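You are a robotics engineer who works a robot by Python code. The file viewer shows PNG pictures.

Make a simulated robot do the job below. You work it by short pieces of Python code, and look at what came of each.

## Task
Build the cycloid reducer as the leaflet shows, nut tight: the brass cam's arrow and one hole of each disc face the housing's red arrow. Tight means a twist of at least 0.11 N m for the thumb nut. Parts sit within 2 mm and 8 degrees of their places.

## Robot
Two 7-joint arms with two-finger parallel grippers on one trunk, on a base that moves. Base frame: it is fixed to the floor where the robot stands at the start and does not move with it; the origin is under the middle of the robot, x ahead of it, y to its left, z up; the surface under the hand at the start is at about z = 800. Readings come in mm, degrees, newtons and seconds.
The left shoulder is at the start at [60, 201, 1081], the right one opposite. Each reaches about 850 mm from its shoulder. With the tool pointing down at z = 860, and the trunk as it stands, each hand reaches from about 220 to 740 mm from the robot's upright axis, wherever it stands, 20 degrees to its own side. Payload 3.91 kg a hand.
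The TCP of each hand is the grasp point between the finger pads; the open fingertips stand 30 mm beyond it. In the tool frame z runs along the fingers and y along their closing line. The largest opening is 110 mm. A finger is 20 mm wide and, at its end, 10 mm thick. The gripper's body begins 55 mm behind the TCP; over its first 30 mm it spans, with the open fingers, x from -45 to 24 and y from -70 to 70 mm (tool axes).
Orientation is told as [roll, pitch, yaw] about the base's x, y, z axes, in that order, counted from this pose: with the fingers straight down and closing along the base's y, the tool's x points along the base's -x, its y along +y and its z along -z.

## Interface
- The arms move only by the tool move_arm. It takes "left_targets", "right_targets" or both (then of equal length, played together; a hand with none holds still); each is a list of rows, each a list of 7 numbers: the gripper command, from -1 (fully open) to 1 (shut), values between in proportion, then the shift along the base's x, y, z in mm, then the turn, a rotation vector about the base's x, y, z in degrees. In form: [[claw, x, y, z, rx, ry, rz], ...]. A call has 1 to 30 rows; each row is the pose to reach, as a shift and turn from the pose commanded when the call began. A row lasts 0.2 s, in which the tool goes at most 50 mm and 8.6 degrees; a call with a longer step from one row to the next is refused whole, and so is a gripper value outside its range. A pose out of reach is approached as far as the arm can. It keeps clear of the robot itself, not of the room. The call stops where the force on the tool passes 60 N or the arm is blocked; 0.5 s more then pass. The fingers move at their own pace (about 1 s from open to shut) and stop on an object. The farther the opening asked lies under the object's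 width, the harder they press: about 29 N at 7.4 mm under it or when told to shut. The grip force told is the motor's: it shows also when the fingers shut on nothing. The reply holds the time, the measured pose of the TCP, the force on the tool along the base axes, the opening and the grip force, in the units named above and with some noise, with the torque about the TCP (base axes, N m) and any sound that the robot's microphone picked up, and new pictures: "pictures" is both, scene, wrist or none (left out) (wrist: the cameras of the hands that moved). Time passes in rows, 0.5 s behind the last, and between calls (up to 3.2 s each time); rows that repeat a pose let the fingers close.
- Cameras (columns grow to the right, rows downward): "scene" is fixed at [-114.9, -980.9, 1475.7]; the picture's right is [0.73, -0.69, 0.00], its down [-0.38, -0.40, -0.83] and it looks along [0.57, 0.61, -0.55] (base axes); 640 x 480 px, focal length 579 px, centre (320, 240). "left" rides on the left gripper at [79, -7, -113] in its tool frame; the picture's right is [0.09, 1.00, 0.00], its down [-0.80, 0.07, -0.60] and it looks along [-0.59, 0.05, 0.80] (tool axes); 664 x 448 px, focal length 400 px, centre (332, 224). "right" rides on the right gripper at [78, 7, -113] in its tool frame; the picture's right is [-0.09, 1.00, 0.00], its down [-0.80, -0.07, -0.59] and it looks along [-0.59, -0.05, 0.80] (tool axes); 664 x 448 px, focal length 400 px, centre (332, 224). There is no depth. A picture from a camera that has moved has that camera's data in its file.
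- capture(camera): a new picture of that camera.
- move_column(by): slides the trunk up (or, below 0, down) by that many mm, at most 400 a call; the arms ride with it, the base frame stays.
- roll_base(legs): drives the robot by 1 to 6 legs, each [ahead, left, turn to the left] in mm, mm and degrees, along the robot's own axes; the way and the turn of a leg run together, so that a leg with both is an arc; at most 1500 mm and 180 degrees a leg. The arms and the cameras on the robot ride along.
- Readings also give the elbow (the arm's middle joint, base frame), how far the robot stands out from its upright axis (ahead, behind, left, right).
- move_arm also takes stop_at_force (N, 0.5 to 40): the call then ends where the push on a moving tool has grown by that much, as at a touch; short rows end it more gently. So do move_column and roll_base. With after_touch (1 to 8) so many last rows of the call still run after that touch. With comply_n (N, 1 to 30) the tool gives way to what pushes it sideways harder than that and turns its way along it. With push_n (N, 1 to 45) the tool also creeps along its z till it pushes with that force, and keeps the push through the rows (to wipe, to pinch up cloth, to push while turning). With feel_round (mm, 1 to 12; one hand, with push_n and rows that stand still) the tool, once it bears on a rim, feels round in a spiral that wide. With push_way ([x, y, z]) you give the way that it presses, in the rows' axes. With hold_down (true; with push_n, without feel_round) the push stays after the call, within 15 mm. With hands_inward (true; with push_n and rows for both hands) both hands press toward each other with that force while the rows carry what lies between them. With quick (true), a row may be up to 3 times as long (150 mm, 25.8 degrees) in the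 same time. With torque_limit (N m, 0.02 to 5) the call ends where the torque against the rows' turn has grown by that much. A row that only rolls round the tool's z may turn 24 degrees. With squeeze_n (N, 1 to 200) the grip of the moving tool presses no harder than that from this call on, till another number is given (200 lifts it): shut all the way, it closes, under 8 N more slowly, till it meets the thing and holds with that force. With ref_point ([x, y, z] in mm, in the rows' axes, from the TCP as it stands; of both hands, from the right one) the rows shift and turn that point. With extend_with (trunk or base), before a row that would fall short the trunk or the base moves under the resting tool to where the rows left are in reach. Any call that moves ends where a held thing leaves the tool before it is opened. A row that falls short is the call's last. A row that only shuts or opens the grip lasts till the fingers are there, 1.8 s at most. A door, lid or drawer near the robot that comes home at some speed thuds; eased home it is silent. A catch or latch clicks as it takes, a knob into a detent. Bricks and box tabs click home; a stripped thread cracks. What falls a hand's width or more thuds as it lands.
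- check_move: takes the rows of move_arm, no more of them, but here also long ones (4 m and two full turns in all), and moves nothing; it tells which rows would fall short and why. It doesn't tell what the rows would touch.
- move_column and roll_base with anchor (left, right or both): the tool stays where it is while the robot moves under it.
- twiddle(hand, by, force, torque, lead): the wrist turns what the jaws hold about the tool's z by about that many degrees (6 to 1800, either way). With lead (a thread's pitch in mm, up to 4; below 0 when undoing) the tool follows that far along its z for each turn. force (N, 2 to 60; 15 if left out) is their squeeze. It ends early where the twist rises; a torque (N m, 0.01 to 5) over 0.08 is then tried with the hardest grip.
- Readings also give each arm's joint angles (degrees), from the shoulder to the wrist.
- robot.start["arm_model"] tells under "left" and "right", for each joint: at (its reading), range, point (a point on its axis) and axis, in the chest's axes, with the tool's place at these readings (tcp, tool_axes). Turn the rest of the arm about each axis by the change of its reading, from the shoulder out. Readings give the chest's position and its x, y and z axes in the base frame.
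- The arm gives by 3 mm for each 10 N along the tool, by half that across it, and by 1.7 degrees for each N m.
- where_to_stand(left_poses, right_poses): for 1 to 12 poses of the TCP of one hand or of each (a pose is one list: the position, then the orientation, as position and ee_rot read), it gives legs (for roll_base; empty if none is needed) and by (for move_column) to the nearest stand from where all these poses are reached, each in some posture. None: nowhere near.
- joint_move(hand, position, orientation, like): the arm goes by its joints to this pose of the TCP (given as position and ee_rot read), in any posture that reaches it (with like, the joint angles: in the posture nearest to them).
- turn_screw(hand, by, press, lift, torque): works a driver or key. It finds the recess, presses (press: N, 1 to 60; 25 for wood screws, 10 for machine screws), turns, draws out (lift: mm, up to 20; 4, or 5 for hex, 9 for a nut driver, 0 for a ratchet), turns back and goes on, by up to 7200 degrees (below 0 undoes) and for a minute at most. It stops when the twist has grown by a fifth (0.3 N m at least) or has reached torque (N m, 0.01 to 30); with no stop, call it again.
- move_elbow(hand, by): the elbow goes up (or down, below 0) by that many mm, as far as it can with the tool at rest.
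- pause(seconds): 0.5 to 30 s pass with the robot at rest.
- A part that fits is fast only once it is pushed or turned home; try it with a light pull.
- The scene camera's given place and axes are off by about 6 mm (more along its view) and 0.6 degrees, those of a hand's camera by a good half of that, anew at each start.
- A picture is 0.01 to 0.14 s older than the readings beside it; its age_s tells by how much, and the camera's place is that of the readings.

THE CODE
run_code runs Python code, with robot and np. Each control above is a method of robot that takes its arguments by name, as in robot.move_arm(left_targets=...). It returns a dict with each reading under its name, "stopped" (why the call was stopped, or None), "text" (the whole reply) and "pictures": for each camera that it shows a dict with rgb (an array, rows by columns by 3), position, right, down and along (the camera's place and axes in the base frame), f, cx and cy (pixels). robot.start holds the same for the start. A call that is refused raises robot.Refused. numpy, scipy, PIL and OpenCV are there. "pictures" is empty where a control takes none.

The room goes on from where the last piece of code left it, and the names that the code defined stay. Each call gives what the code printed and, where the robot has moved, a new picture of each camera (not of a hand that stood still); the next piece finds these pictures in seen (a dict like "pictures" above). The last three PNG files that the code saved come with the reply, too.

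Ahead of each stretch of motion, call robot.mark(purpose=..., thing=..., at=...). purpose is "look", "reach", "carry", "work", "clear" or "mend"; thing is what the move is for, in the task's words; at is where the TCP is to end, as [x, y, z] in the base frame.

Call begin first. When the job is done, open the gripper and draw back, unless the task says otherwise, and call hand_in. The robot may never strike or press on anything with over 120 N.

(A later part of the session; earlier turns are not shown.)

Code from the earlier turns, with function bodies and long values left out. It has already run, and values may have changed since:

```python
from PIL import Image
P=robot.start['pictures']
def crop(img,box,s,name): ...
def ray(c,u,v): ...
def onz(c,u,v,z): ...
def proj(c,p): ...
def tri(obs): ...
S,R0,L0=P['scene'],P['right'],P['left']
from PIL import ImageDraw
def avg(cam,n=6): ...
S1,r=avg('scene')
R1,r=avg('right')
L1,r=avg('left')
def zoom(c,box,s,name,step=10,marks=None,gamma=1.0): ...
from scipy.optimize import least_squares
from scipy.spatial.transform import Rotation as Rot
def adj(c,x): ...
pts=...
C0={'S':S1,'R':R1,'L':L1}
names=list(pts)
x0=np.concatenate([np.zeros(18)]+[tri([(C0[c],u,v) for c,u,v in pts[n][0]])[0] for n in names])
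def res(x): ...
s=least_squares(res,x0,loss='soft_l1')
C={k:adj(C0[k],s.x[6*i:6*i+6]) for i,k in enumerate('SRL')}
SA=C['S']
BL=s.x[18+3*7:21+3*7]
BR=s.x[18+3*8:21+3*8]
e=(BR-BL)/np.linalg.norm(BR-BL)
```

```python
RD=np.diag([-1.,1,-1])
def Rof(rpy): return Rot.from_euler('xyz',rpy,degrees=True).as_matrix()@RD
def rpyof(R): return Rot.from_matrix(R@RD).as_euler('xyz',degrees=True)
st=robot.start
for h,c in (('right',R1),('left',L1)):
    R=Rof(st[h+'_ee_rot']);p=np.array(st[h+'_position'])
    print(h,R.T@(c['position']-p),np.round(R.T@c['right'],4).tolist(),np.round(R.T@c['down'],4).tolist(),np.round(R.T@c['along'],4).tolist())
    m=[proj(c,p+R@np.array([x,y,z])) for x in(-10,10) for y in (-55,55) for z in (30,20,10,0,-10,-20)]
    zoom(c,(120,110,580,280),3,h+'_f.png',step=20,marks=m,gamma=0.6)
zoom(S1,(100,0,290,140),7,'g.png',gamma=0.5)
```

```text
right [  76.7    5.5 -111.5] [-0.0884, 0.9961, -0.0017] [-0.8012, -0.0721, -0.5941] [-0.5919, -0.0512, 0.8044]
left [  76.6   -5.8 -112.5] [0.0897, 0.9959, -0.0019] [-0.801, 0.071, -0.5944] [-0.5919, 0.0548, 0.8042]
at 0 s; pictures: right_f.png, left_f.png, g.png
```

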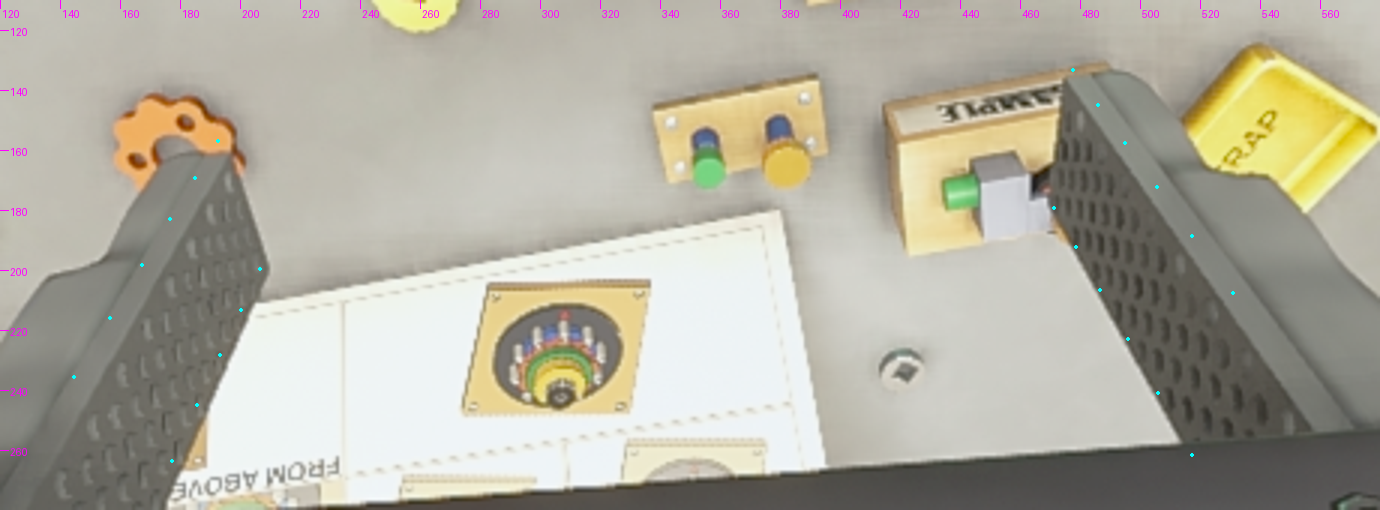

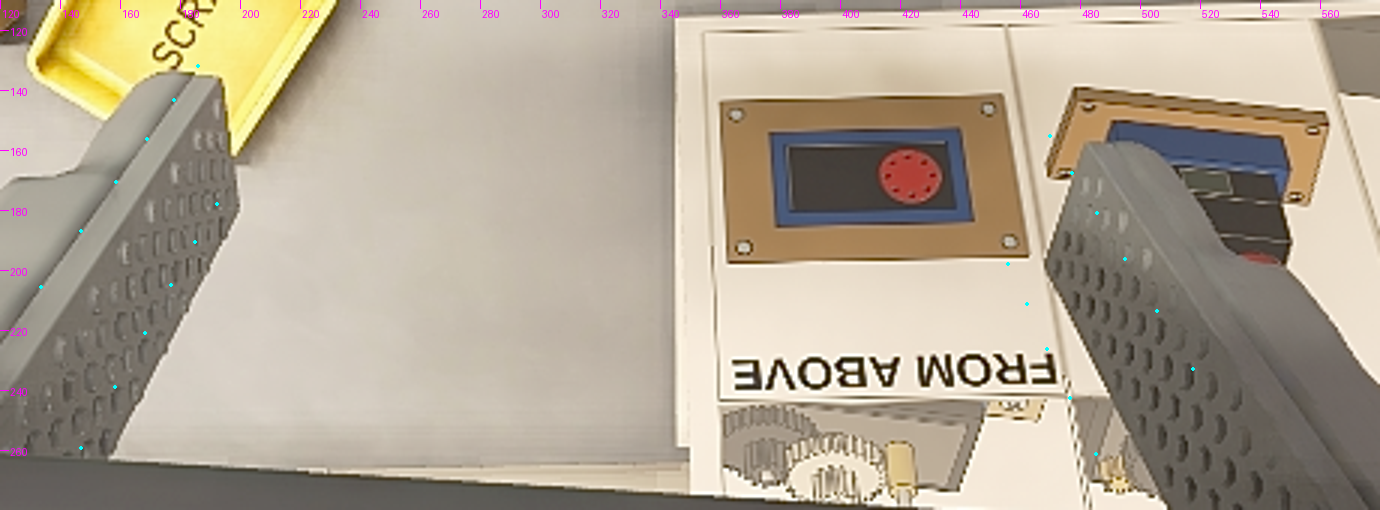

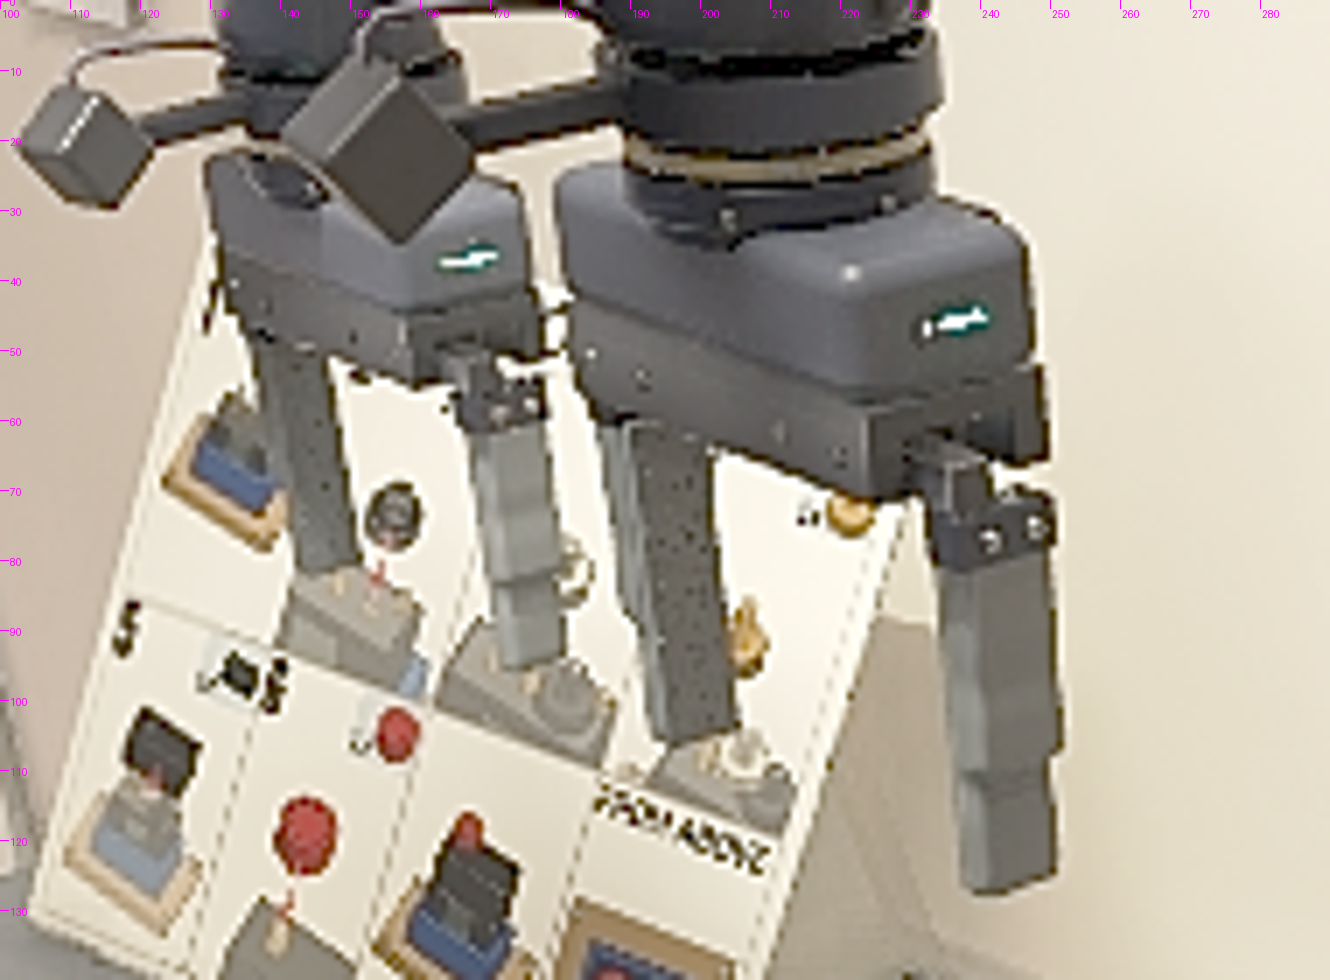

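```python
from scipy.interpolate import PchipInterpolator
import pickle
last=dict(robot.start)
cmd={h:(np.array(last[h+'_position'],float),np.array(last[h+'_ee_rot'],float)) for h in('left','right')}
grip={'left':-1.0,'right':-1.0}
def gval(o): return float(np.clip(1-o/55.,-1,1))
def mkpath(h,wps,n=None,op=None,vmax=42,wmax=7.6,hold=0,gspan=(0,0.8)):
    """wps: list of (pos,rpy). smooth path from the commanded pose"""
    p0,e0=cmd[h]
    K=np.array([np.r_[p0,e0]]+[np.r_[np.array(p,float),np.array(e,float)] for p,e in wps])
    seg=np.maximum(np.linalg.norm(np.diff(K[:,:3],axis=0),axis=1)/vmax,np.linalg.norm(np.diff(K[:,3:],axis=0),axis=1)/wmax)
    seg=np.maximum(seg,1e-6); s=np.r_[0,np.cumsum(seg)]
    f=PchipInterpolator(s/s[-1],K,axis=0)
    def prof(n):
        t=np.arange(1,n+1)/n; a=min(0.3,2.5/n) if n>2 else 0.3
        v=1/(1-a)
        return np.where(t<a,v*t*t/(2*a),np.where(t>1-a,1-v*(1-t)**2/(2*a),v*(t-a/2)))
    m=n or 2
    while True:
        Q=f(prof(m)); A=np.vstack([K[0],Q])
        dp=np.linalg.norm(np.diff(A[:,:3],axis=0),axis=1).max()
        Rs=Rot.from_euler('xyz',A[:,3:],degrees=True)
        da=np.degrees((Rs[1:]*Rs[:-1].inv()).magnitude()).max()
        if dp<=min(vmax*1.1,49) and da<=min(wmax*1.1,8.4): break
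        m+=1
    g0=grip[h]; g1=g0 if op is None else gval(op)
    rows=[]
    for i,q in enumerate(Q):
        rv=(Rot.from_euler('xyz',q[3:],degrees=True)*Rs[0].inv()).as_rotvec(degrees=True)
        w=np.clip(((i+1)/m-gspan[0])/(gspan[1]-gspan[0]),0,1)
        rows.append([float(g0+(g1-g0)*w)]+[float(x) for x in q[:3]-p0]+[float(x) for x in rv])
    rows+= [list(rows[-1]) for _ in range(hold)]
    return rows
def show(r,hs=('left','right')):
    global last
    last={**last,**{k:v for k,v in r.items() if k!='pictures'}}
    print('t',r.get('t'),'stopped:',r.get('stopped'))
    for h in hs:
        if h+'_position' in r:
            print(h,r[h+'_position'],r[h+'_ee_rot'],'F',r[h+'_wrist_force'],'T',r[h+'_wrist_torque'],'open',r[h+'_opening'],'gf',r[h+'_gripper_force'],'q',r[h+'_joint angles'])
    extra=[l for l in r['text'].split('\n') if not l.startswith(('left_','right_','t:','trunk travel','stands out','chest axes'))]
    print(' | '.join(extra))
def go(left=None,right=None,n=None,check=False,**kw):
    """left/right: dict(wps=..., op=..., ...)"""
    sp={h:s for h,s in(('left',left),('right',right)) if s}
    rows={h:mkpath(h,n=n,**s) for h,s in sp.items()}
    for _ in range(3):
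        m=max(len(rows[h])-sp[h].get('hold',0) for h in rows)
        rows={h:mkpath(h,n=m,**s) for h,s in sp.items()}
    m=max(len(x) for x in rows.values())
    for h in rows: rows[h]+=[list(rows[h][-1])]*(m-len(rows[h]))
    a={h+'_targets':rows[h] for h in rows}
    if check:
        print(m,'rows',robot.check_move(**a)['text']); return
    r=robot.move_arm(**a,**kw)
    for h,s in sp.items():
        grip[h]=rows[h][-1][0]
        tp,te=np.array(s['wps'][-1][0],float),np.array(s['wps'][-1][1],float)
        if r['stopped'] or 'push_n' in kw:
            e=np.array(r[h+'_ee_rot'],float); e[2]+=360*round((te[2]-e[2])/360)
            cmd[h]=(np.array(r[h+'_position'],float),e)
        else: cmd[h]=(tp,te)
    show(r,tuple(sp))
    for h in sp: print(h,'err',np.array(r[h+'_position'])-cmd[h][0],np.array(r[h+'_ee_rot'])-cmd[h][1])
    return r
V={}
def snap(h,name,n=5):
    c,_=avg(h,n); c.pop('all')
    if h!='scene':
        c['p']=np.array(last[h+'_position'],float); c['e']=np.array(last[h+'_ee_rot'],float); c['op']=last[h+'_opening']; c['h']=h
        R=Rof(c['e']); print(name,'cam in tool',R.T@(c['position']-c['p']))
    V[name]=c; pickle.dump(V,open('V.pkl','wb')); return c
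for h,c in(('left',L1),('right',R1)):
    c=dict(c); c.pop('all'); c.update(p=cmd[h][0].copy(),e=cmd[h][1].copy(),op=109.9,h=h); V[h[0].upper()+'0']=c
print(Rof([0,12,-84])[:,2], Rof([0,-12,-84])[:,2])
Lw=dict(wps=[((447,236,960),(0,0,62))],op=60)
Rw=dict(wps=[((510,-150,1135),(0,-4,-40)),((645,-100,1010),(0,-12,-83.6))],op=60)
go(left=Lw,right=Rw,check=True)
```

```text
[-0.   0.2 -1. ] [ 0.  -0.2 -1. ]
13 rows every row is in reach
at 0 s; pictures: scene
```

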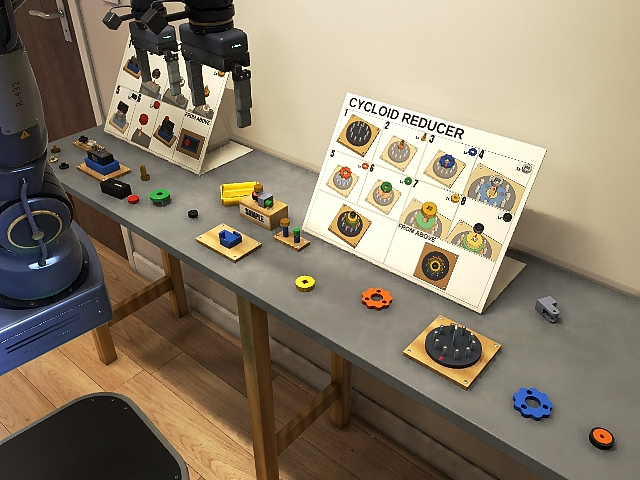

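```python
robot.mark(purpose='reach',thing='brass cam (left hand) and steel cam (right hand)',at=[447,236,960])
r=go(left=Lw,right=Rw)
snap('left','L1');snap('right','R1');
```

```text
t 4.0 stopped: None
left [445.9, 237.0, 961.4] [0.2, 0.0, 61.9] F [-0.4, -0.3, 0.0] T [-0.03, 0.01, 0.02] open 59.8 gf 0.1 q [-16.2, 28.2, -21.5, 105.1, -13.7, 48.1, 68.3]
right [646.2, -100.4, 1009.4] [-0.1, -12.0, -83.5] F [-0.2, -0.1, 0.6] T [-0.01, 0.01, 0.05] open 59.6 gf 0.0 q [-16.8, 63.4, 1.3, 40.9, -32.0, 85.6, 106.0]
left joints allow a turn about the tool's z of: [270.0, -170.0] | right joints allow a turn about the tool's z of: [70.0, -280.0] | robot x, y, heading: [-3.6, -1.3, -0.2] | chest position: [2.3, 0.3, 1080.9]
left err [-1.1  1.   1.4] [ 0.2  0.  -0.1]
right err [ 1.2 -0.4 -0.6] [-0.1  0.   0.1]
L1 cam in tool [  77.7   -7.2 -112. ]
R1 cam in tool [  78.3    6.8 -112.7]
at 4 s; pictures: scene, right, left
```

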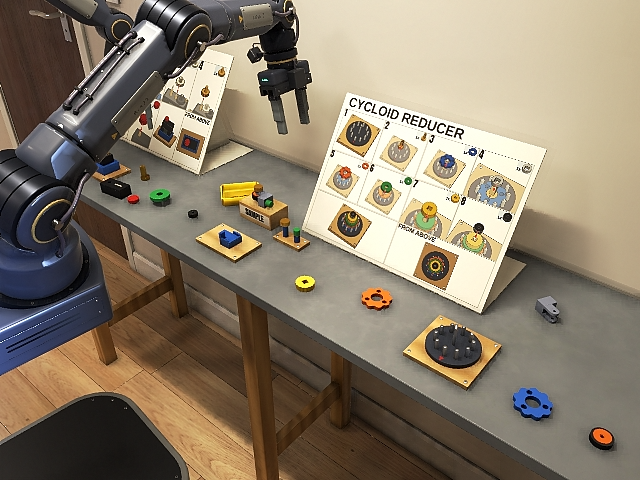

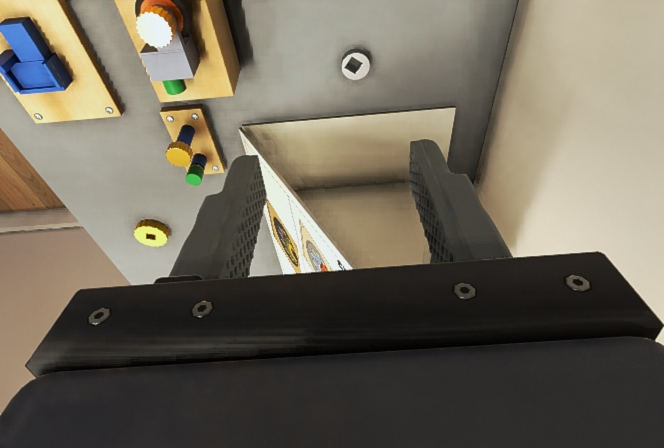

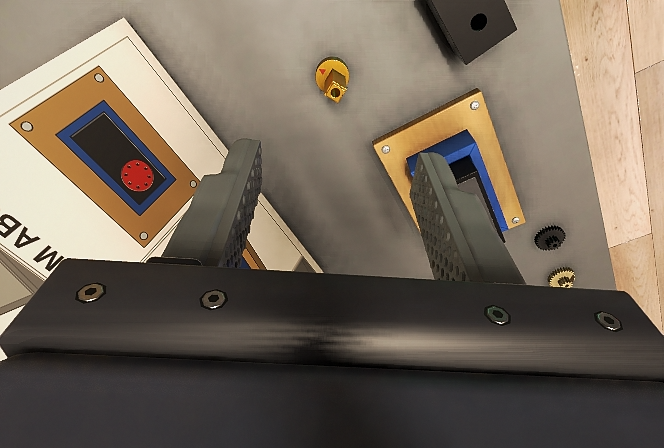

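```python
print(r['pictures']['left']['position'],V['L1']['position'],r['pictures']['right']['position'],V['R1']['position'])
for i in range(4):
    q=robot.pause(seconds=0.5)
    c=robot.capture(camera='left')['pictures']['left']; d=robot.capture(camera='right')['pictures']['right']
    print(q['left_position'],q['left_ee_rot'],c['position'],c['along'].tolist(),'|',q['right_position'],q['right_ee_rot'],d['position'],d['along'].tolist())
zoom(V['L1'],(300,45,370,115),14,'a.png',step=5)
zoom(V['R1'],(325,35,385,95),14,'b.png',step=5)
```

```text
Traceback (most recent call last):
  File "code8", line 2, in <module>
    print(r['pictures']['left']['position'],V['L1']['position'],r['pictures']['right']['position'],V['R1']['position'])
          ~~~~~~~~~~~~~^^^^^^^^
KeyError: 'left'
at 4 s; pictures: none, as the robot has not moved
```

```python
print(seen['left']['position'],V['L1']['position'],seen['right']['position'],V['R1']['position'])
for i in range(4):
    q=robot.pause(seconds=0.5)
    c=robot.capture(camera='left')['pictures']['left']; d=robot.capture(camera='right')['pictures']['right']
    print(q['left_position'],q['left_ee_rot'],c['position'],c['along'].tolist(),'|',q['right_position'],q['right_ee_rot'],d['position'],d['along'].tolist())
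zoom(V['L1'],(300,45,370,115),14,'a.png',step=5)
zoom(V['R1'],(325,35,385,95),14,'b.png',step=5)
```

```text
[ 416.   164.9 1073.4] [ 416.   164.9 1073.4] [ 641.8   -0.2 1103.3] [ 641.8   -0.2 1103.3]
[446.0, 237.0, 961.3] [0.2, 0.0, 61.9] [ 416.2  165.  1073.3] [0.2283, 0.5489, -0.8041] | [646.4, -100.6, 1009.5] [0.0, -12.0, -83.6] [ 642.    -0.5 1103.3] [0.0337, -0.7473, -0.6636]
[446.0, 237.0, 961.3] [0.2, 0.0, 61.9] [ 416.2  165.  1073.3] [0.2283, 0.5489, -0.8041] | [646.4, -100.6, 1009.5] [0.0, -12.0, -83.6] [ 642.    -0.5 1103.4] [0.0338, -0.7473, -0.6636]
[446.0, 237.0, 961.3] [0.2, 0.0, 61.9] [ 416.2  165.  1073.3] [0.2283, 0.5489, -0.8041] | [646.4, -100.6, 1009.5] [0.0, -12.0, -83.6] [ 642.    -0.4 1103.3] [0.0338, -0.7473, -0.6636]
[446.0, 237.0, 961.3] [0.2, 0.0, 61.9] [ 416.2  165.  1073.3] [0.2283, 0.5489, -0.8041] | [646.4, -100.6, 1009.5] [0.0, -12.0, -83.6] [ 642.    -0.4 1103.3] [0.0338, -0.7473, -0.6636]
at 6 s; pictures: scene, a.png, b.png
```

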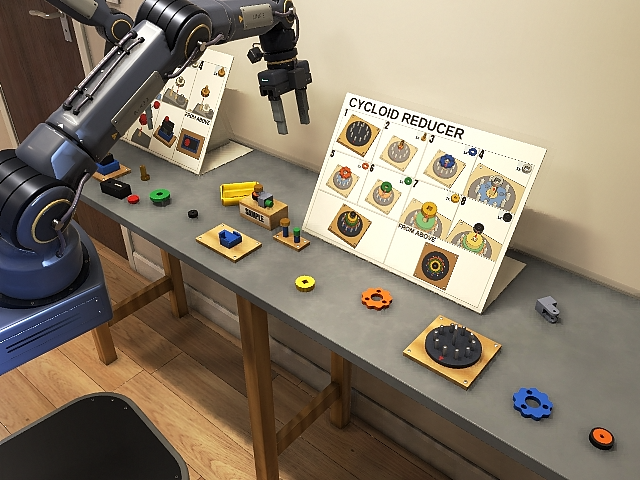

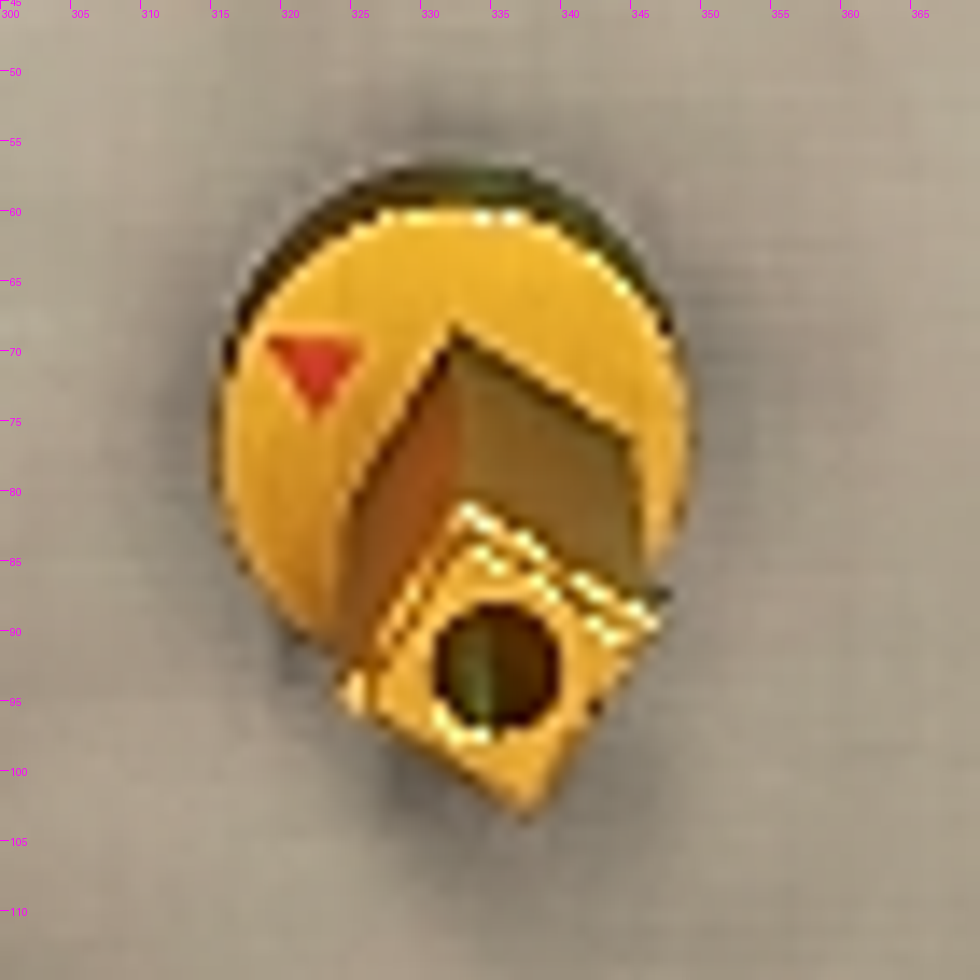

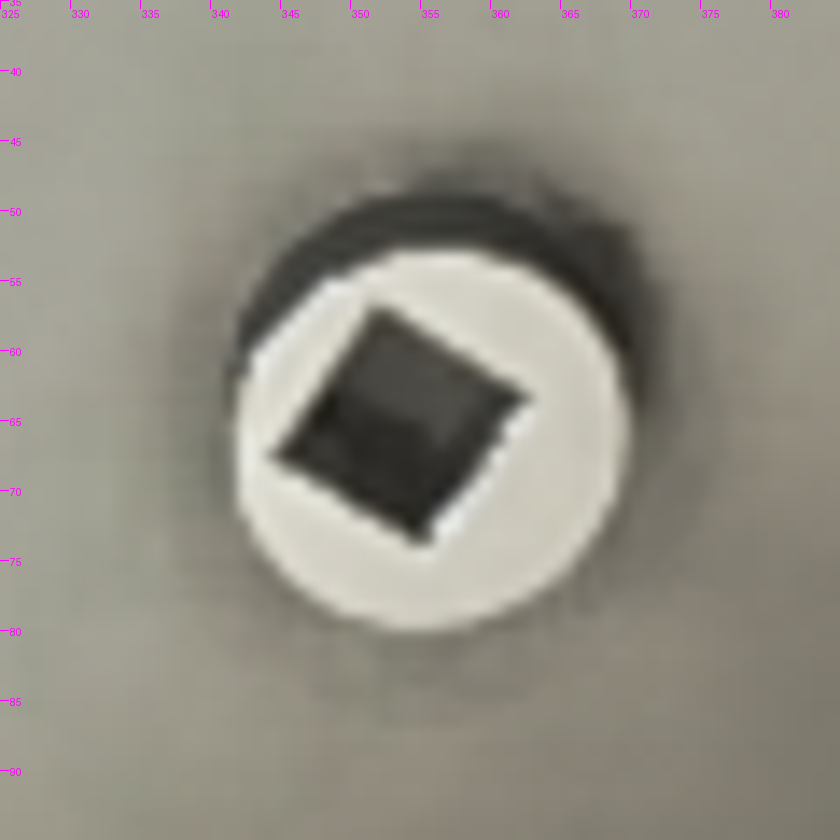

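```python
def montage(items,name,cols=2):
    ims=[]
    for c,box,s,kw in items:
        zoom(c,box,s,'/tmp/_t.png',**kw); ims.append(Image.open('/tmp/_t.png').copy())
    w=max(i.width for i in ims);h=max(i.height for i in ims)
    M=Image.new('RGB',(w*cols,h*((len(ims)+cols-1)//cols)))
    for k,i in enumerate(ims): M.paste(i,((k%cols)*w,(k//cols)*h))
    M.save(name)
kw=dict(step=10,gamma=0.6)
montage([(V['L0'],(160,125,215,195),8,kw),(V['L0'],(460,145,515,215),8,kw),(V['L1'],(220,130,275,200),8,kw),(V['L1'],(400,140,455,210),8,kw)],'a.png')
montage([(V['R0'],(165,145,220,215),8,kw),(V['R0'],(460,125,515,195),8,kw),(V['R1'],(220,140,275,210),8,kw),(V['R1'],(400,130,455,200),8,kw)],'b.png')
```

```text
at 6 s; pictures: a.png, _t.png, b.png
```

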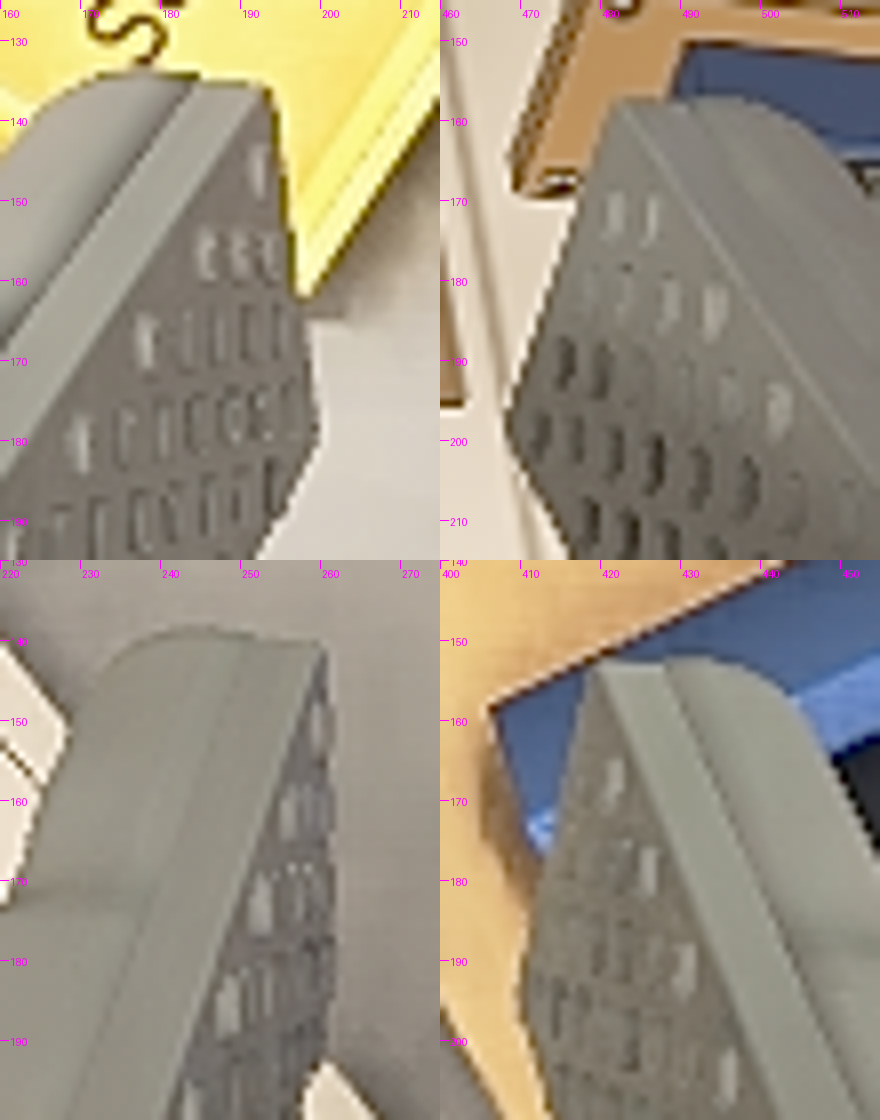

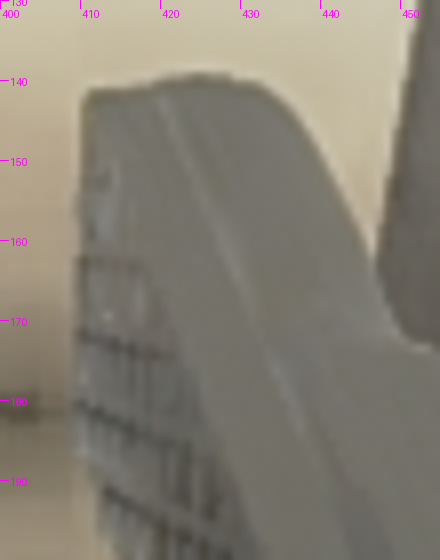

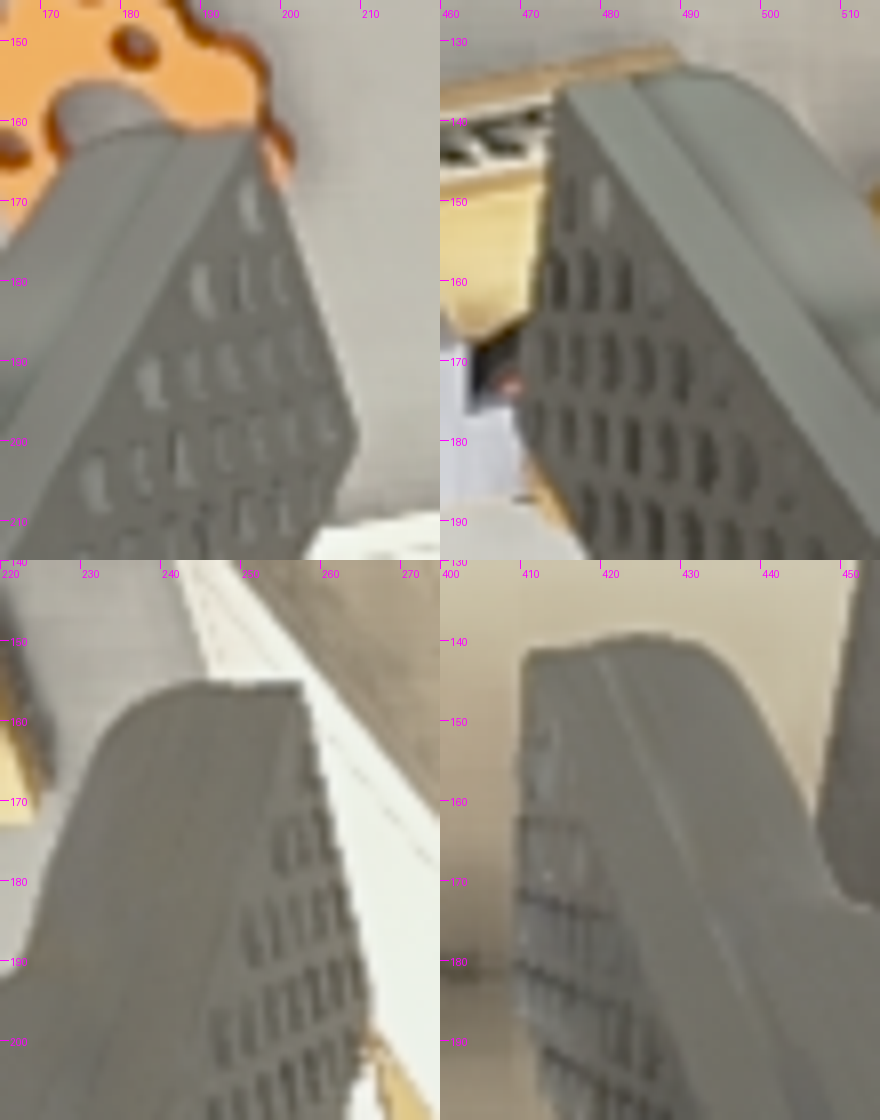

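```python
from scipy.ndimage import map_coordinates, gaussian_filter
def edge_pts(c,a,b,n=30,w=5,sign=0,ch=None):
    g=c['rgb'].astype(float); g=g.mean(2) if ch is None else g@np.array(ch,float)
    a=np.array(a,float);b=np.array(b,float);t=(b-a)/np.linalg.norm(b-a);nn=np.array([-t[1],t[0]])
    out=[];ss=np.arange(-w,w+.01,.1)
    for k in np.linspace(0,1,n):
        p=a+(b-a)*k
        pr=np.mean([map_coordinates(g,[(p[1]+ss*nn[1]+j*t[1]-.5),(p[0]+ss*nn[0]+j*t[0]-.5)],order=1,mode='nearest') for j in(-2,-1,0,1,2)],0)
        d=np.gradient(gaussian_filter(pr,5)); d=np.abs(d) if sign==0 else d*sign
        out.append(p+nn*ss[np.argmax(d)])
    return np.array(out)
def bow(E):
    m=E.mean(0);u,s_,vt=np.linalg.svd(E-m);x=(E-m)@vt[0];y=(E-m)@vt[1]
    print(np.round(y,1))
np.set_printoptions(precision=2,suppress=True,linewidth=200)
bow(edge_pts(V['R0'],(5,86),(370,2),sign=1))
bow(edge_pts(V['L1'],(561,5),(617,285),sign=0))
bow(edge_pts(V['L1'],(25,354),(640,380),sign=0))
bow(edge_pts(V['R1'],(50,373),(640,337),sign=0))
```

```text
[-0.  -0.   0.1  0.1 -0.  -0.   0.1 -0.  -0.1 -0.1 -0.2 -0.1  0.   0.   0.   0.1  0.1  0.   0.  -0.1  0.   0.1  0.  -0.   0.1  0.1 -0.  -0.1 -0.  -0.1]
[ 0.  -0.   0.1  0.   0.  -0.  -0.1 -0.1 -0.  -0.   0.  -0.  -0.   0.   0.2 -0.   0.1 -0.1 -0.   0.  -0.1 -0.  -0.  -0.1 -0.  -0.1  0.1  0.   0.1  0. ]
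[ 0.3 -0.9 -0.8 -0.6 -0.4 -0.3 -0.2 -0.2  0.1  0.2  0.2  0.4  0.6  0.5  0.7  0.9  1.   1.1  1.3  1.4  1.5  1.6 -2.2 -2.5 -2.5 -2.4 -1.8 -2.4  2.6  2.7]
[ 1.   0.1  0.1 -0.2 -0.2  0.1 -0.  -0.2 -0.1  0.  -0.1 -0.2  0.   0.1 -0.3 -0.2 -0.   0.  -0.3 -0.1 -0.  -0.1 -0.3 -0.2 -0.  -0.2 -0.2 -0.1  0.1  1.5]
at 6 s; pictures: none, as the robot has not moved
```

```python
def zoomim(c,box,s,step=10,marks=None,gamma=1.0,lines=None):
    img=c['rgb'] if isinstance(c,dict) else c
    if gamma!=1: img=(255*(img/255.)**gamma).astype(np.uint8)
    box=tuple(int(round(b)) for b in box)
    im=Image.fromarray(img).crop(box)
    im=im.resize((im.width*s,im.height*s),Image.BICUBIC)
    d=ImageDraw.Draw(im)
    if step:
        for u in range(-(-box[0]//step)*step,box[2],step):
            X=(u-box[0])*s; d.line([(X,0),(X,8)],fill=(255,0,255)); d.text((X+2,8),str(u),fill=(255,0,255))
        for v in range(-(-box[1]//step)*step,box[3],step):
            Y=(v-box[1])*s; d.line([(0,Y),(8,Y)],fill=(255,0,255)); d.text((10,Y-4),str(v),fill=(255,0,255))
    if marks is not None:
        for (u,v) in marks:
            X=(u-box[0])*s;Y=(v-box[1])*s
            d.ellipse([X-1.5,Y-1.5,X+1.5,Y+1.5],fill=(0,255,255))
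    if lines is not None:
        for L in lines: d.line([((u-box[0])*s,(v-box[1])*s) for u,v in L],fill=(0,255,255))
    return im
def zoom(c,box,s,name,**kw): zoomim(c,box,s,**kw).save(name)
def montage(items,name,cols=2):
    ims=[zoomim(c,box,s,**kw) for c,box,s,kw in items]
    w=max(i.width for i in ims);h=max(i.height for i in ims)
    M=Image.new('RGB',(w*cols,h*((len(ims)+cols-1)//cols)))
    for k,i in enumerate(ims): M.paste(i,((k%cols)*w,(k//cols)*h))
    M.save(name)
scr={'left':[(90.5,293),(213,299.5),(497.5,315),(608.5,321)],'right':[(99,316),(202,309.5),(465,291.5),(578,283.5)]}
montage([(V[n],(u-18,v-15,u+18,v+15),9,dict(step=5,gamma=.6,marks=[(u,v)])) for n,h in(('L1','left'),('R1','right')) for u,v in scr[h]],'a.png',4)
pp=[('L0',369,148),('L0',450,146),('L0',457,191),('L0',368,192),('L1',99,77),('L1',193,184),('L1',144,236),('L1',27,127),
    ('R0',388.3,52),('R0',394.3,105.3),('R0',343.5,150.5),('R0',346.5,165.5),('R1',38,116),('R1',109,110),('R1',215,168),('R1',197,111)]
montage([(V[n],(u-12,v-12,u+12,v+12),12,dict(step=5,marks=[(u,v)])) for n,u,v in pp],'b.png',4)
```

```text
at 6 s; pictures: a.png, b.png
```

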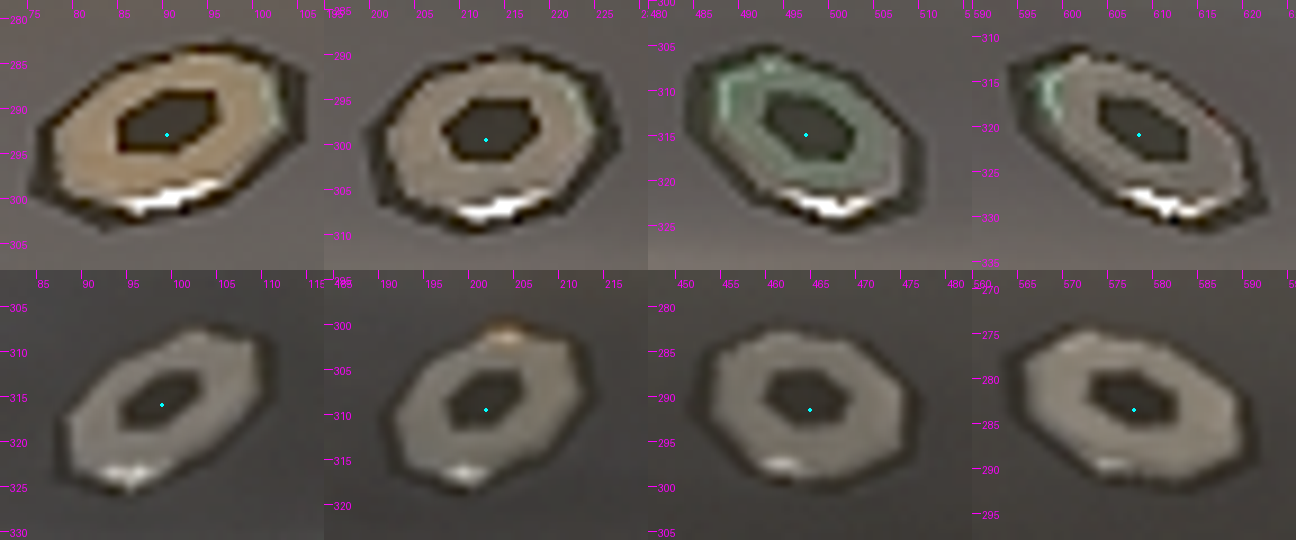

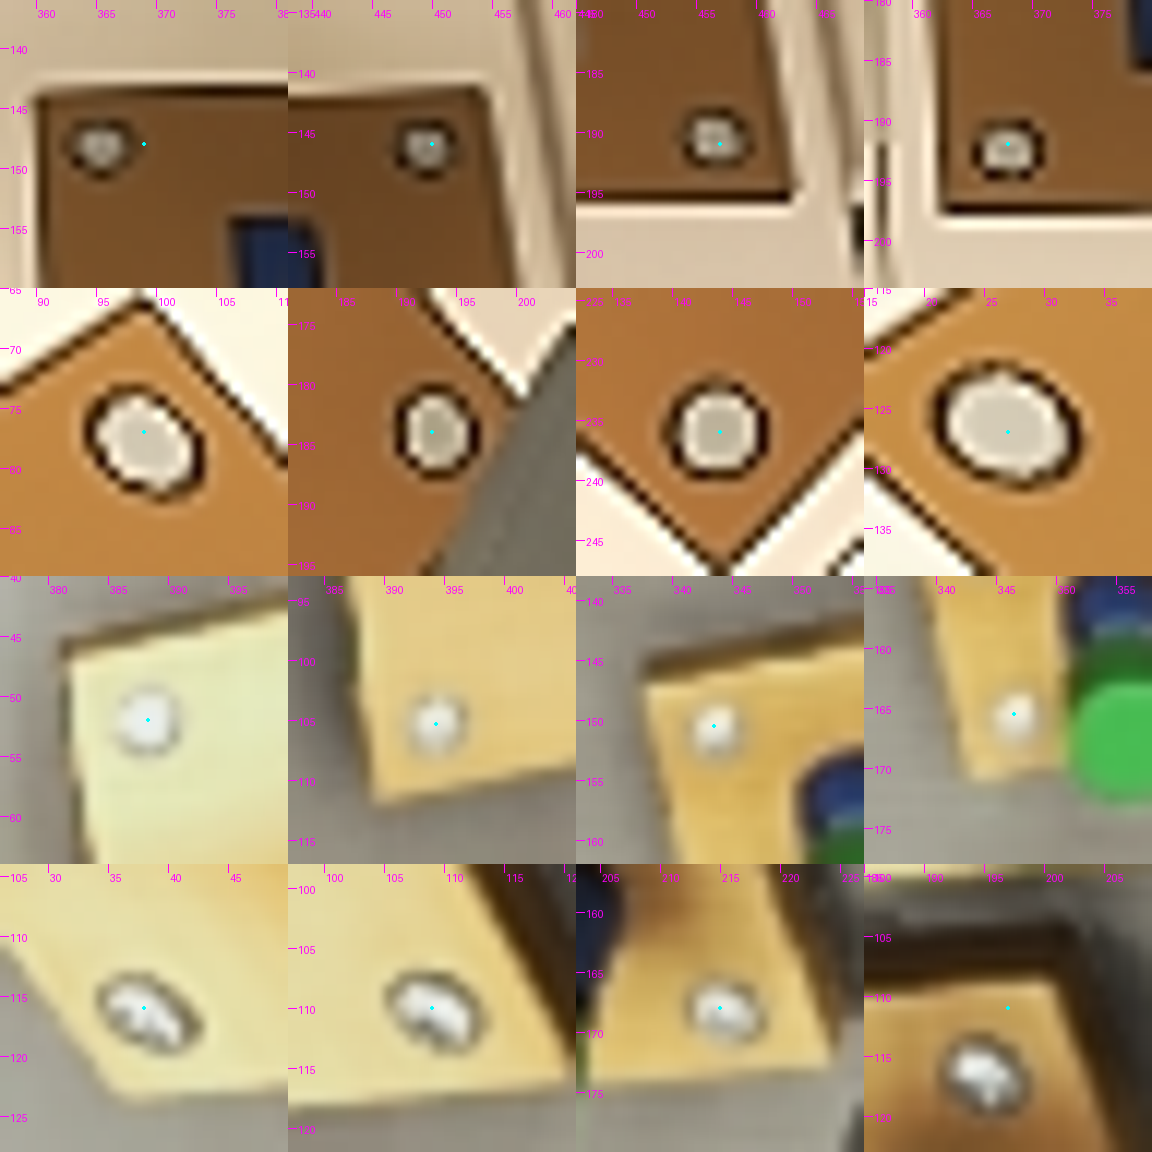

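```python
NOM={'left':(np.array([78.6,-7.0,-113.]),None),'right':(np.array([78.4,7.0,-113.]),None)}
def camR(c): return np.array([c['right'],c['down'],c['along']]).T   # cam->base
def orth(M):
    u,s_,vt=np.linalg.svd(M); return u@vt
for h,ns in(('left',['L0','L1']),('right',['R0','R1'])):
    NOM[h]=(NOM[h][0],orth(sum(Rof(V[n]['e']).T@camR(V[n]) for n in ns)))
def mount(h,m):
    return NOM[h][0]+m[:3], Rot.from_rotvec(m[3:6],degrees=True).as_matrix()@NOM[h][1]
def toolpose(c,mode):
    if mode=='read': return c['p'],Rof(c['e'])
    R=orth(camR(c))@NOM[c['h']][1].T
    return c['position']-R@NOM[c['h']][0],R
def mkcam(p,R,h,m,rgb=None):
    t,Rc=mount(h,m); Rb=R@Rc
    return dict(position=p+R@t,right=Rb[:,0],down=Rb[:,1],along=Rb[:,2],f=399.5,cx=332.,cy=224.,rgb=rgb,p=p,R=R)
fing={'left':[(109.9,(193.8,135.8),(200,179.5),(481.2,157.3),(468,198.5)),(59.8,(260.8,140.2),(262,183.5),(418.5,152.5),(409.8,194))],
      'right':[(109.9,(197,160.5),(209.8,200.5),(474.5,135.8),(469.3,178)),(59.6,(257.7,155.3),(266.5,196),(410.2,141.2),(409.3,184))]}
scr={'left':[(90.6,291.5),(213.6,298.5),(497.9,314.4),(608.9,320.6)],'right':[(98.8,315.3),(202,308.4),(464.5,290.2),(577.8,282.2)]}
OBS={'a':[('L0',365.4,148.3),('L1',99.1,77.9)],'b':[('L0',449.5,146.2),('L1',193.4,184.1)],'c':[('L0',456.6,190.6),('L1',143.8,235.9)],'d':[('L0',368,192.4),('L1',27,126.4)],
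'j4':[('R0',388.3,52.3),('R1',38.3,116.4)],'j3':[('R0',394.4,105.4),('R1',109.2,110.3)],'k2':[('R0',346.6,166),('R1',215.4,168.5)],'k3':[('R0',390,157.5),('R1',195.2,116.5)],
'bore':[('L0',462.6,13.8),('L1',335.5,92.7)],'arrow':[('L0',443.8,14.8),('L1',322.4,70.9)],
'steel':[('R0',421,233.7),('R1',353.6,65.4),('L0',67.7,194.5)],'yel':[('R0',258.4,106.1),('R1',150.5,237)]}
M={'left':np.zeros(6),'right':np.zeros(6)}
def BA(mode,sp=0.5,sr=0.08,verbose=True,extra=None,obs=None):
    obs=obs or OBS
    views=sorted({o[0] for v in obs.values() for o in v}); names=list(obs)
    base={n:toolpose(V[n],mode) for n in views}
    x0=np.r_[M['left'],M['right'],[9.7,0.5,24.3,-62,45,25],np.zeros(6*len(views))]
    x0=np.r_[x0,np.concatenate([tri([(mkcam(*base[v],V[v]['h'],M[V[v]['h']]),a,b) for v,a,b in obs[n]])[0] for n in names])]
    k0=18+6*len(views)
    def unpack(x):
        m={'left':x[:6],'right':x[6:12]}
        cams={}
        for i,v in enumerate(views):
            d=x[18+6*i:24+6*i];p,R=base[v]
            cams[v]=mkcam(p+d[:3],Rot.from_rotvec(d[3:],degrees=True).as_matrix()@R,V[v]['h'],m[V[v]['h']],V[v]['rgb'])
        return m,cams,{n:x[k0+3*i:k0+3*i+3] for i,n in enumerate(names)}
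    def res(x,parts=False):
        m,cams,PT=unpack(x); w,gap,xs,zs,y1,y2=x[12:18]
        pr=list(x[:3]/3)+list(x[3:6]/.35)+list(x[6:9]/3)+list(x[9:12]/.35)+[(xs-24.3)/1.5]
        for i in range(len(views)): pr+=list(x[18+6*i:21+6*i]/sp)+list(x[21+6*i:24+6*i]/sr)
        f=[]
        for h in m:
            c=mkcam(np.zeros(3),np.eye(3),h,m[h])
            for op,*cs in fing[h]:
                for (sx,sy),uv in zip(((1,-1),(-1,-1),(1,1),(-1,1)),cs):
                    if uv is not None: f+=list((proj(c,(sx*w,sy*(op/2+gap),30))-uv)/(0.5 if sx>0 else 1.0))
            for y,uv in zip((-y1,-y2,y2,y1),scr[h]): f+=list((proj(c,(xs,y,zs))-uv)/0.3)
        o=[]
        for n in names:
            for v,a,b in obs[n]: o+=list((proj(cams[v],PT[n])-(a,b))/0.3)
        e=extra(cams,PT) if extra else []
        if parts: return pr,f,o,e
        return np.array(pr+f+o+list(e))
    s=least_squares(res,x0,loss='soft_l1',f_scale=2)
    m,cams,PT=unpack(s.x)
    if verbose:
        pr,f,o,e=res(s.x,True)
        print(mode,'cost',round(s.cost,1),'prior',round(np.sum(np.square(pr)),1),'fing',round(np.sum(np.square(f)),1),'obs',round(np.sum(np.square(o)),1),'extra',round(np.sum(np.square(e)),1))
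        print('mount',s.x[:6],s.x[6:12],'geo',s.x[12:18])
        for i,v in enumerate(views): print(v,s.x[18+6*i:24+6*i])
        for n in names: print(n,PT[n],[np.round(proj(cams[v],PT[n])-(a,b),1).tolist() for v,a,b in obs[n]])
    return m,cams,PT
m,cams,PT=BA('read'); m2,cams2,PT2=BA('data')
```

```text
read cost 10.7 prior 11.0 fing 9.4 obs 1.7 extra 0.0
mount [-2.44 -2.33  0.93 -0.08  0.25  0.33] [ 1.73 -1.73 -3.79 -0.22 -0.    0.38] geo [  9.64   0.82  23.24 -63.74  46.09  25.29]
L0 [-0.14  0.45 -0.04  0.09  0.03 -0.01]
L1 [ 0.11 -0.3  -0.07 -0.03 -0.01  0.02]
R0 [ 0.21 -0.19  0.08 -0.03 -0.04 -0.01]
R1 [-0.18  0.06  0.03  0.01  0.01 -0.03]
a [567.16 175.18 837.82] [[-0.1, -0.0], [-0.0, 0.0]]
b [557.51 254.95 839.64] [[0.1, 0.0], [-0.0, -0.0]]
c [581.55 257.48 881.24] [[-0.1, -0.0], [0.0, 0.0]]
d [590.37 177.68 880.75] [[-0.0, -0.0], [0.0, 0.0]]
j4 [ 401.32 -196.2   807.37] [[0.0, -0.0], [0.0, 0.0]]
j3 [ 463.09 -189.71  807.48] [[-0.1, 0.1], [-0.0, -0.0]]
k2 [ 539.55 -253.34  807.67] [[0.0, -0.1], [0.0, 0.0]]
k3 [ 533.29 -195.68  806.82] [[-0.1, 0.1], [-0.1, -0.1]]
bore [448.06 242.79 818.02] [[0.2, -0.0], [-0.1, -0.1]]
arrow [450.91 228.68 812.18] [[-0.0, 0.0], [0.0, -0.0]]
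steel [ 667.25 -149.68  804.82] [[0.0, -0.0], [0.0, 0.1], [0.1, -0.0]]
yel [ 446.97 -353.21  810.2 ] [[-0.0, 0.0], [-0.0, -0.0]]
data cost 10.5 prior 11.8 fing 8.5 obs 1.4 extra 0.0
mount [-2.73 -2.04  0.65 -0.01  0.39  0.4 ] [ 1.37 -1.97 -4.   -0.29  0.14  0.31] geo [  9.63   0.83  23.78 -64.53  45.46  24.94]
L0 [-0.55  0.14 -0.15  0.04  0.08 -0.02]
L1 [ 0.25 -0.14 -0.01 -0.01 -0.01  0.  ]
R0 [ 0.16  0.07  0.19  0.01 -0.04  0.02]
R1 [ 0.08 -0.07 -0.03  0.   -0.02 -0.02]
a [567.74 175.56 837.54] [[-0.1, -0.1], [-0.0, 0.0]]
b [558.79 255.63 838.12] [[0.1, 0.0], [-0.0, -0.0]]
c [583.02 258.3  879.68] [[0.0, 0.0], [-0.0, -0.0]]
d [591.3  178.17 879.96] [[0.0, 0.0], [-0.0, -0.0]]
j4 [ 401.93 -196.86  806.51] [[0.1, -0.1], [0.1, 0.1]]
j3 [ 463.59 -190.32  806.52] [[-0.0, 0.0], [-0.0, -0.0]]
k2 [ 540.16 -253.97  806.33] [[0.0, -0.0], [0.0, 0.0]]
k3 [ 533.76 -196.27  805.62] [[-0.1, 0.1], [-0.0, -0.0]]
bore [445.35 234.08 847.83] [[0.0, -0.0], [-0.0, -0.0]]
arrow [450.2  226.05 824.17] [[0.0, -0.0], [-0.0, 0.0]]
steel [ 667.9  -150.14  803.09] [[0.1, 0.0], [0.1, 0.1], [0.0, -0.1]]
yel [ 447.83 -353.9   808.78] [[-0.1, 0.1], [-0.1, -0.1]]
at 6 s; pictures: none, as the robot has not moved
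```

```python
M={h:(m[h]+m2[h])/2 for h in m}
def cam_of(n,mode='data'):
    c=V[n]; return mkcam(*toolpose(c,mode),c['h'],M[c['h']],c['rgb'])
def circ(cen,r,z,n=60,a0=0,a1=360):
    a=np.radians(np.linspace(a0,a1,n)); return np.c_[cen[0]+r*np.cos(a),cen[1]+r*np.sin(a),np.full(n,z)]
def fitcirc(c,uv,z):
    Q=np.array([onz(c,u,v,z)[:2] for u,v in uv])
    s=least_squares(lambda x:np.linalg.norm(Q-x[:2],axis=1)-x[2],np.r_[Q.mean(0),10],loss='soft_l1',f_scale=0.2)
    return s.x,np.round(s.fun,2)
c=cam_of('L1')
print('disc',fitcirc(c,[(315.8,76),(332,59.8),(349.3,76),(320.5,64.5),(344.5,64.8),(347,85),(321,88.5)],807))
B=[onz(c,u,v,807) for u,v in [(332.5,68.5),(345,76.3),(324,80.5)]]
print(B, (B[1]+B[2])/2, np.linalg.norm(B[1]-B[0]),np.linalg.norm(B[2]-B[0]))
for z in (835,838,841,844):
    T=[onz(c,u,v,z) for u,v in [(333.3,81.5),(347.5,89.5),(337.8,103.5),(324.3,94.5)]]
    print(z,np.mean(T,0),onz(c,335.5,92.7,z+1),[round(np.degrees(np.arctan2(*(T[(i+1)%4]-T[i])[1::-1])),1) for i in range(4)],[round(np.linalg.norm(T[(i+1)%4]-T[i]),1) for i in range(4)])
a=onz(c,322.4,70.9,807)-(B[1]+B[2])/2; print('arrow',a,np.degrees(np.arctan2(a[1],a[0])))
c=cam_of('R1')
x,_=fitcirc(c,[(341.7,67),(356,52.5),(370,66),(355,80),(345.5,76),(366,75.5),(366,56.5),(346,56.8)],806);print(x,_)
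T=[onz(c,u,v,806) for u,v in [(352,56.3),(363.2,63.3),(355.3,74.2),(343.8,67.4)]]
print(np.mean(T,0),[round(np.degrees(np.arctan2(*(T[(i+1)%4]-T[i])[1::-1])),1) for i in range(4)],[round(np.linalg.norm(T[(i+1)%4]-T[i]),1) for i in range(4)])
a=x[:2]-np.mean(T,0)[:2];print(a,np.degrees(np.arctan2(a[1],a[0])))
print('flap',onz(c,241,125,801),onz(c,456,107,801))
```

```text
disc (array([447.57, 236.63,  10.78]), array([ 0.09, -0.17,  0.09,  0.14, -0.05,  0.02, -0.15]))
[array([445.51, 231.75, 807.  ]), array([439.99, 239.45, 807.  ]), array([453.58, 236.49, 807.  ])] [446.79 237.97 807.  ] 9.468890659119653 9.355317100858214
835 [446.36 238.14 835.  ] [446.45 237.98 836.  ] [np.float64(127.7), np.float64(32.7), np.float64(-57.3), np.float64(-148.4)] [np.float64(9.6), np.float64(10.1), np.float64(9.8), np.float64(9.3)]
838 [446.02 237.23 838.  ] [446.1  237.07 839.  ] [np.float64(127.7), np.float64(32.7), np.float64(-57.3), np.float64(-148.4)] [np.float64(9.5), np.float64(10.0), np.float64(9.6), np.float64(9.2)]
841 [445.67 236.32 841.  ] [445.76 236.16 842.  ] [np.float64(127.7), np.float64(32.7), np.float64(-57.3), np.float64(-148.4)] [np.float64(9.4), np.float64(9.9), np.float64(9.5), np.float64(9.1)]
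844 [445.33 235.41 844.  ] [445.41 235.25 845.  ] [np.float64(127.7), np.float64(32.7), np.float64(-57.3), np.float64(-148.4)] [np.float64(9.2), np.float64(9.7), np.float64(9.4), np.float64(8.9)]
arrow [ 5.28 -7.42  0.  ] -54.592574314965596
[ 669.18 -149.84   11.19] [-0.06  0.11 -0.06  0.06 -0.11  0.13 -0.18  0.1 ]
[ 667.33 -148.83  806.  ] [np.float64(-31.0), np.float64(-121.5), np.float64(149.6), np.float64(56.7)] [np.float64(10.6), np.float64(10.7), np.float64(11.0), np.float64(10.8)]
[ 1.85 -1.01] -28.521670322603946
flap [ 570.44 -208.06  801.  ] [ 759.86 -188.01  801.  ]
at 6 s; pictures: none, as the robot has not moved
```

```python
def tcp_for(pt,e,depth):  # TCP so that tool point (0,0,depth) is at pt
    return np.array(pt,float)-Rof(e)[:,2]*depth
eR=np.array([0,-10,-83.6])
Rw=dict(wps=[(tcp_for((669,-149.8,804),eR,30+22),eR)],op=42)
Lw=dict(wps=[((447.5,237,876),(0,0,124))],op=32)
go(left=Lw,right=Rw,check=True)
robot.mark(purpose='reach',thing='brass cam (left hand) and steel cam (right hand)',at=[447.5,237,876])
r=go(left=Lw,right=Rw,n=11)
snap('left','L2');snap('right','R2');
```

```text
10 rows every row is in reach
t 9.1 stopped: None
left [446.7, 238.0, 876.9] [0.3, -0.2, 124.0] F [0.4, -0.6, 0.1] T [-0.01, -0.02, -0.01] open 32.0 gf 0.1 q [-20.9, 42.6, -34.3, 107.2, 4.4, 33.8, 114.9]
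right [667.8, -140.1, 855.7] [-0.2, -10.1, -83.6] F [0.5, 0.8, 0.5] T [-0.03, 0.05, -0.03] open 41.8 gf 0.1 q [-7.3, 75.6, 1.6, 40.7, -33.6, 70.5, 104.6]
left joints allow a turn about the tool's z of: [340.0, -100.0] | right joints allow a turn about the tool's z of: [70.0, -280.0] | robot x, y, heading: [-3.6, -1.3, -0.2] | chest position: [2.6, 0.0, 1080.8]
left err [-0.8  1.   0.9] [ 0.3 -0.2  0. ]
right err [-0.19  0.73  0.49] [-0.2 -0.1  0. ]
L2 cam in tool [  78.64   -7.14 -112.41]
R2 cam in tool [  78.38    7.44 -111.6 ]
at 9 s; pictures: scene, right, left
```

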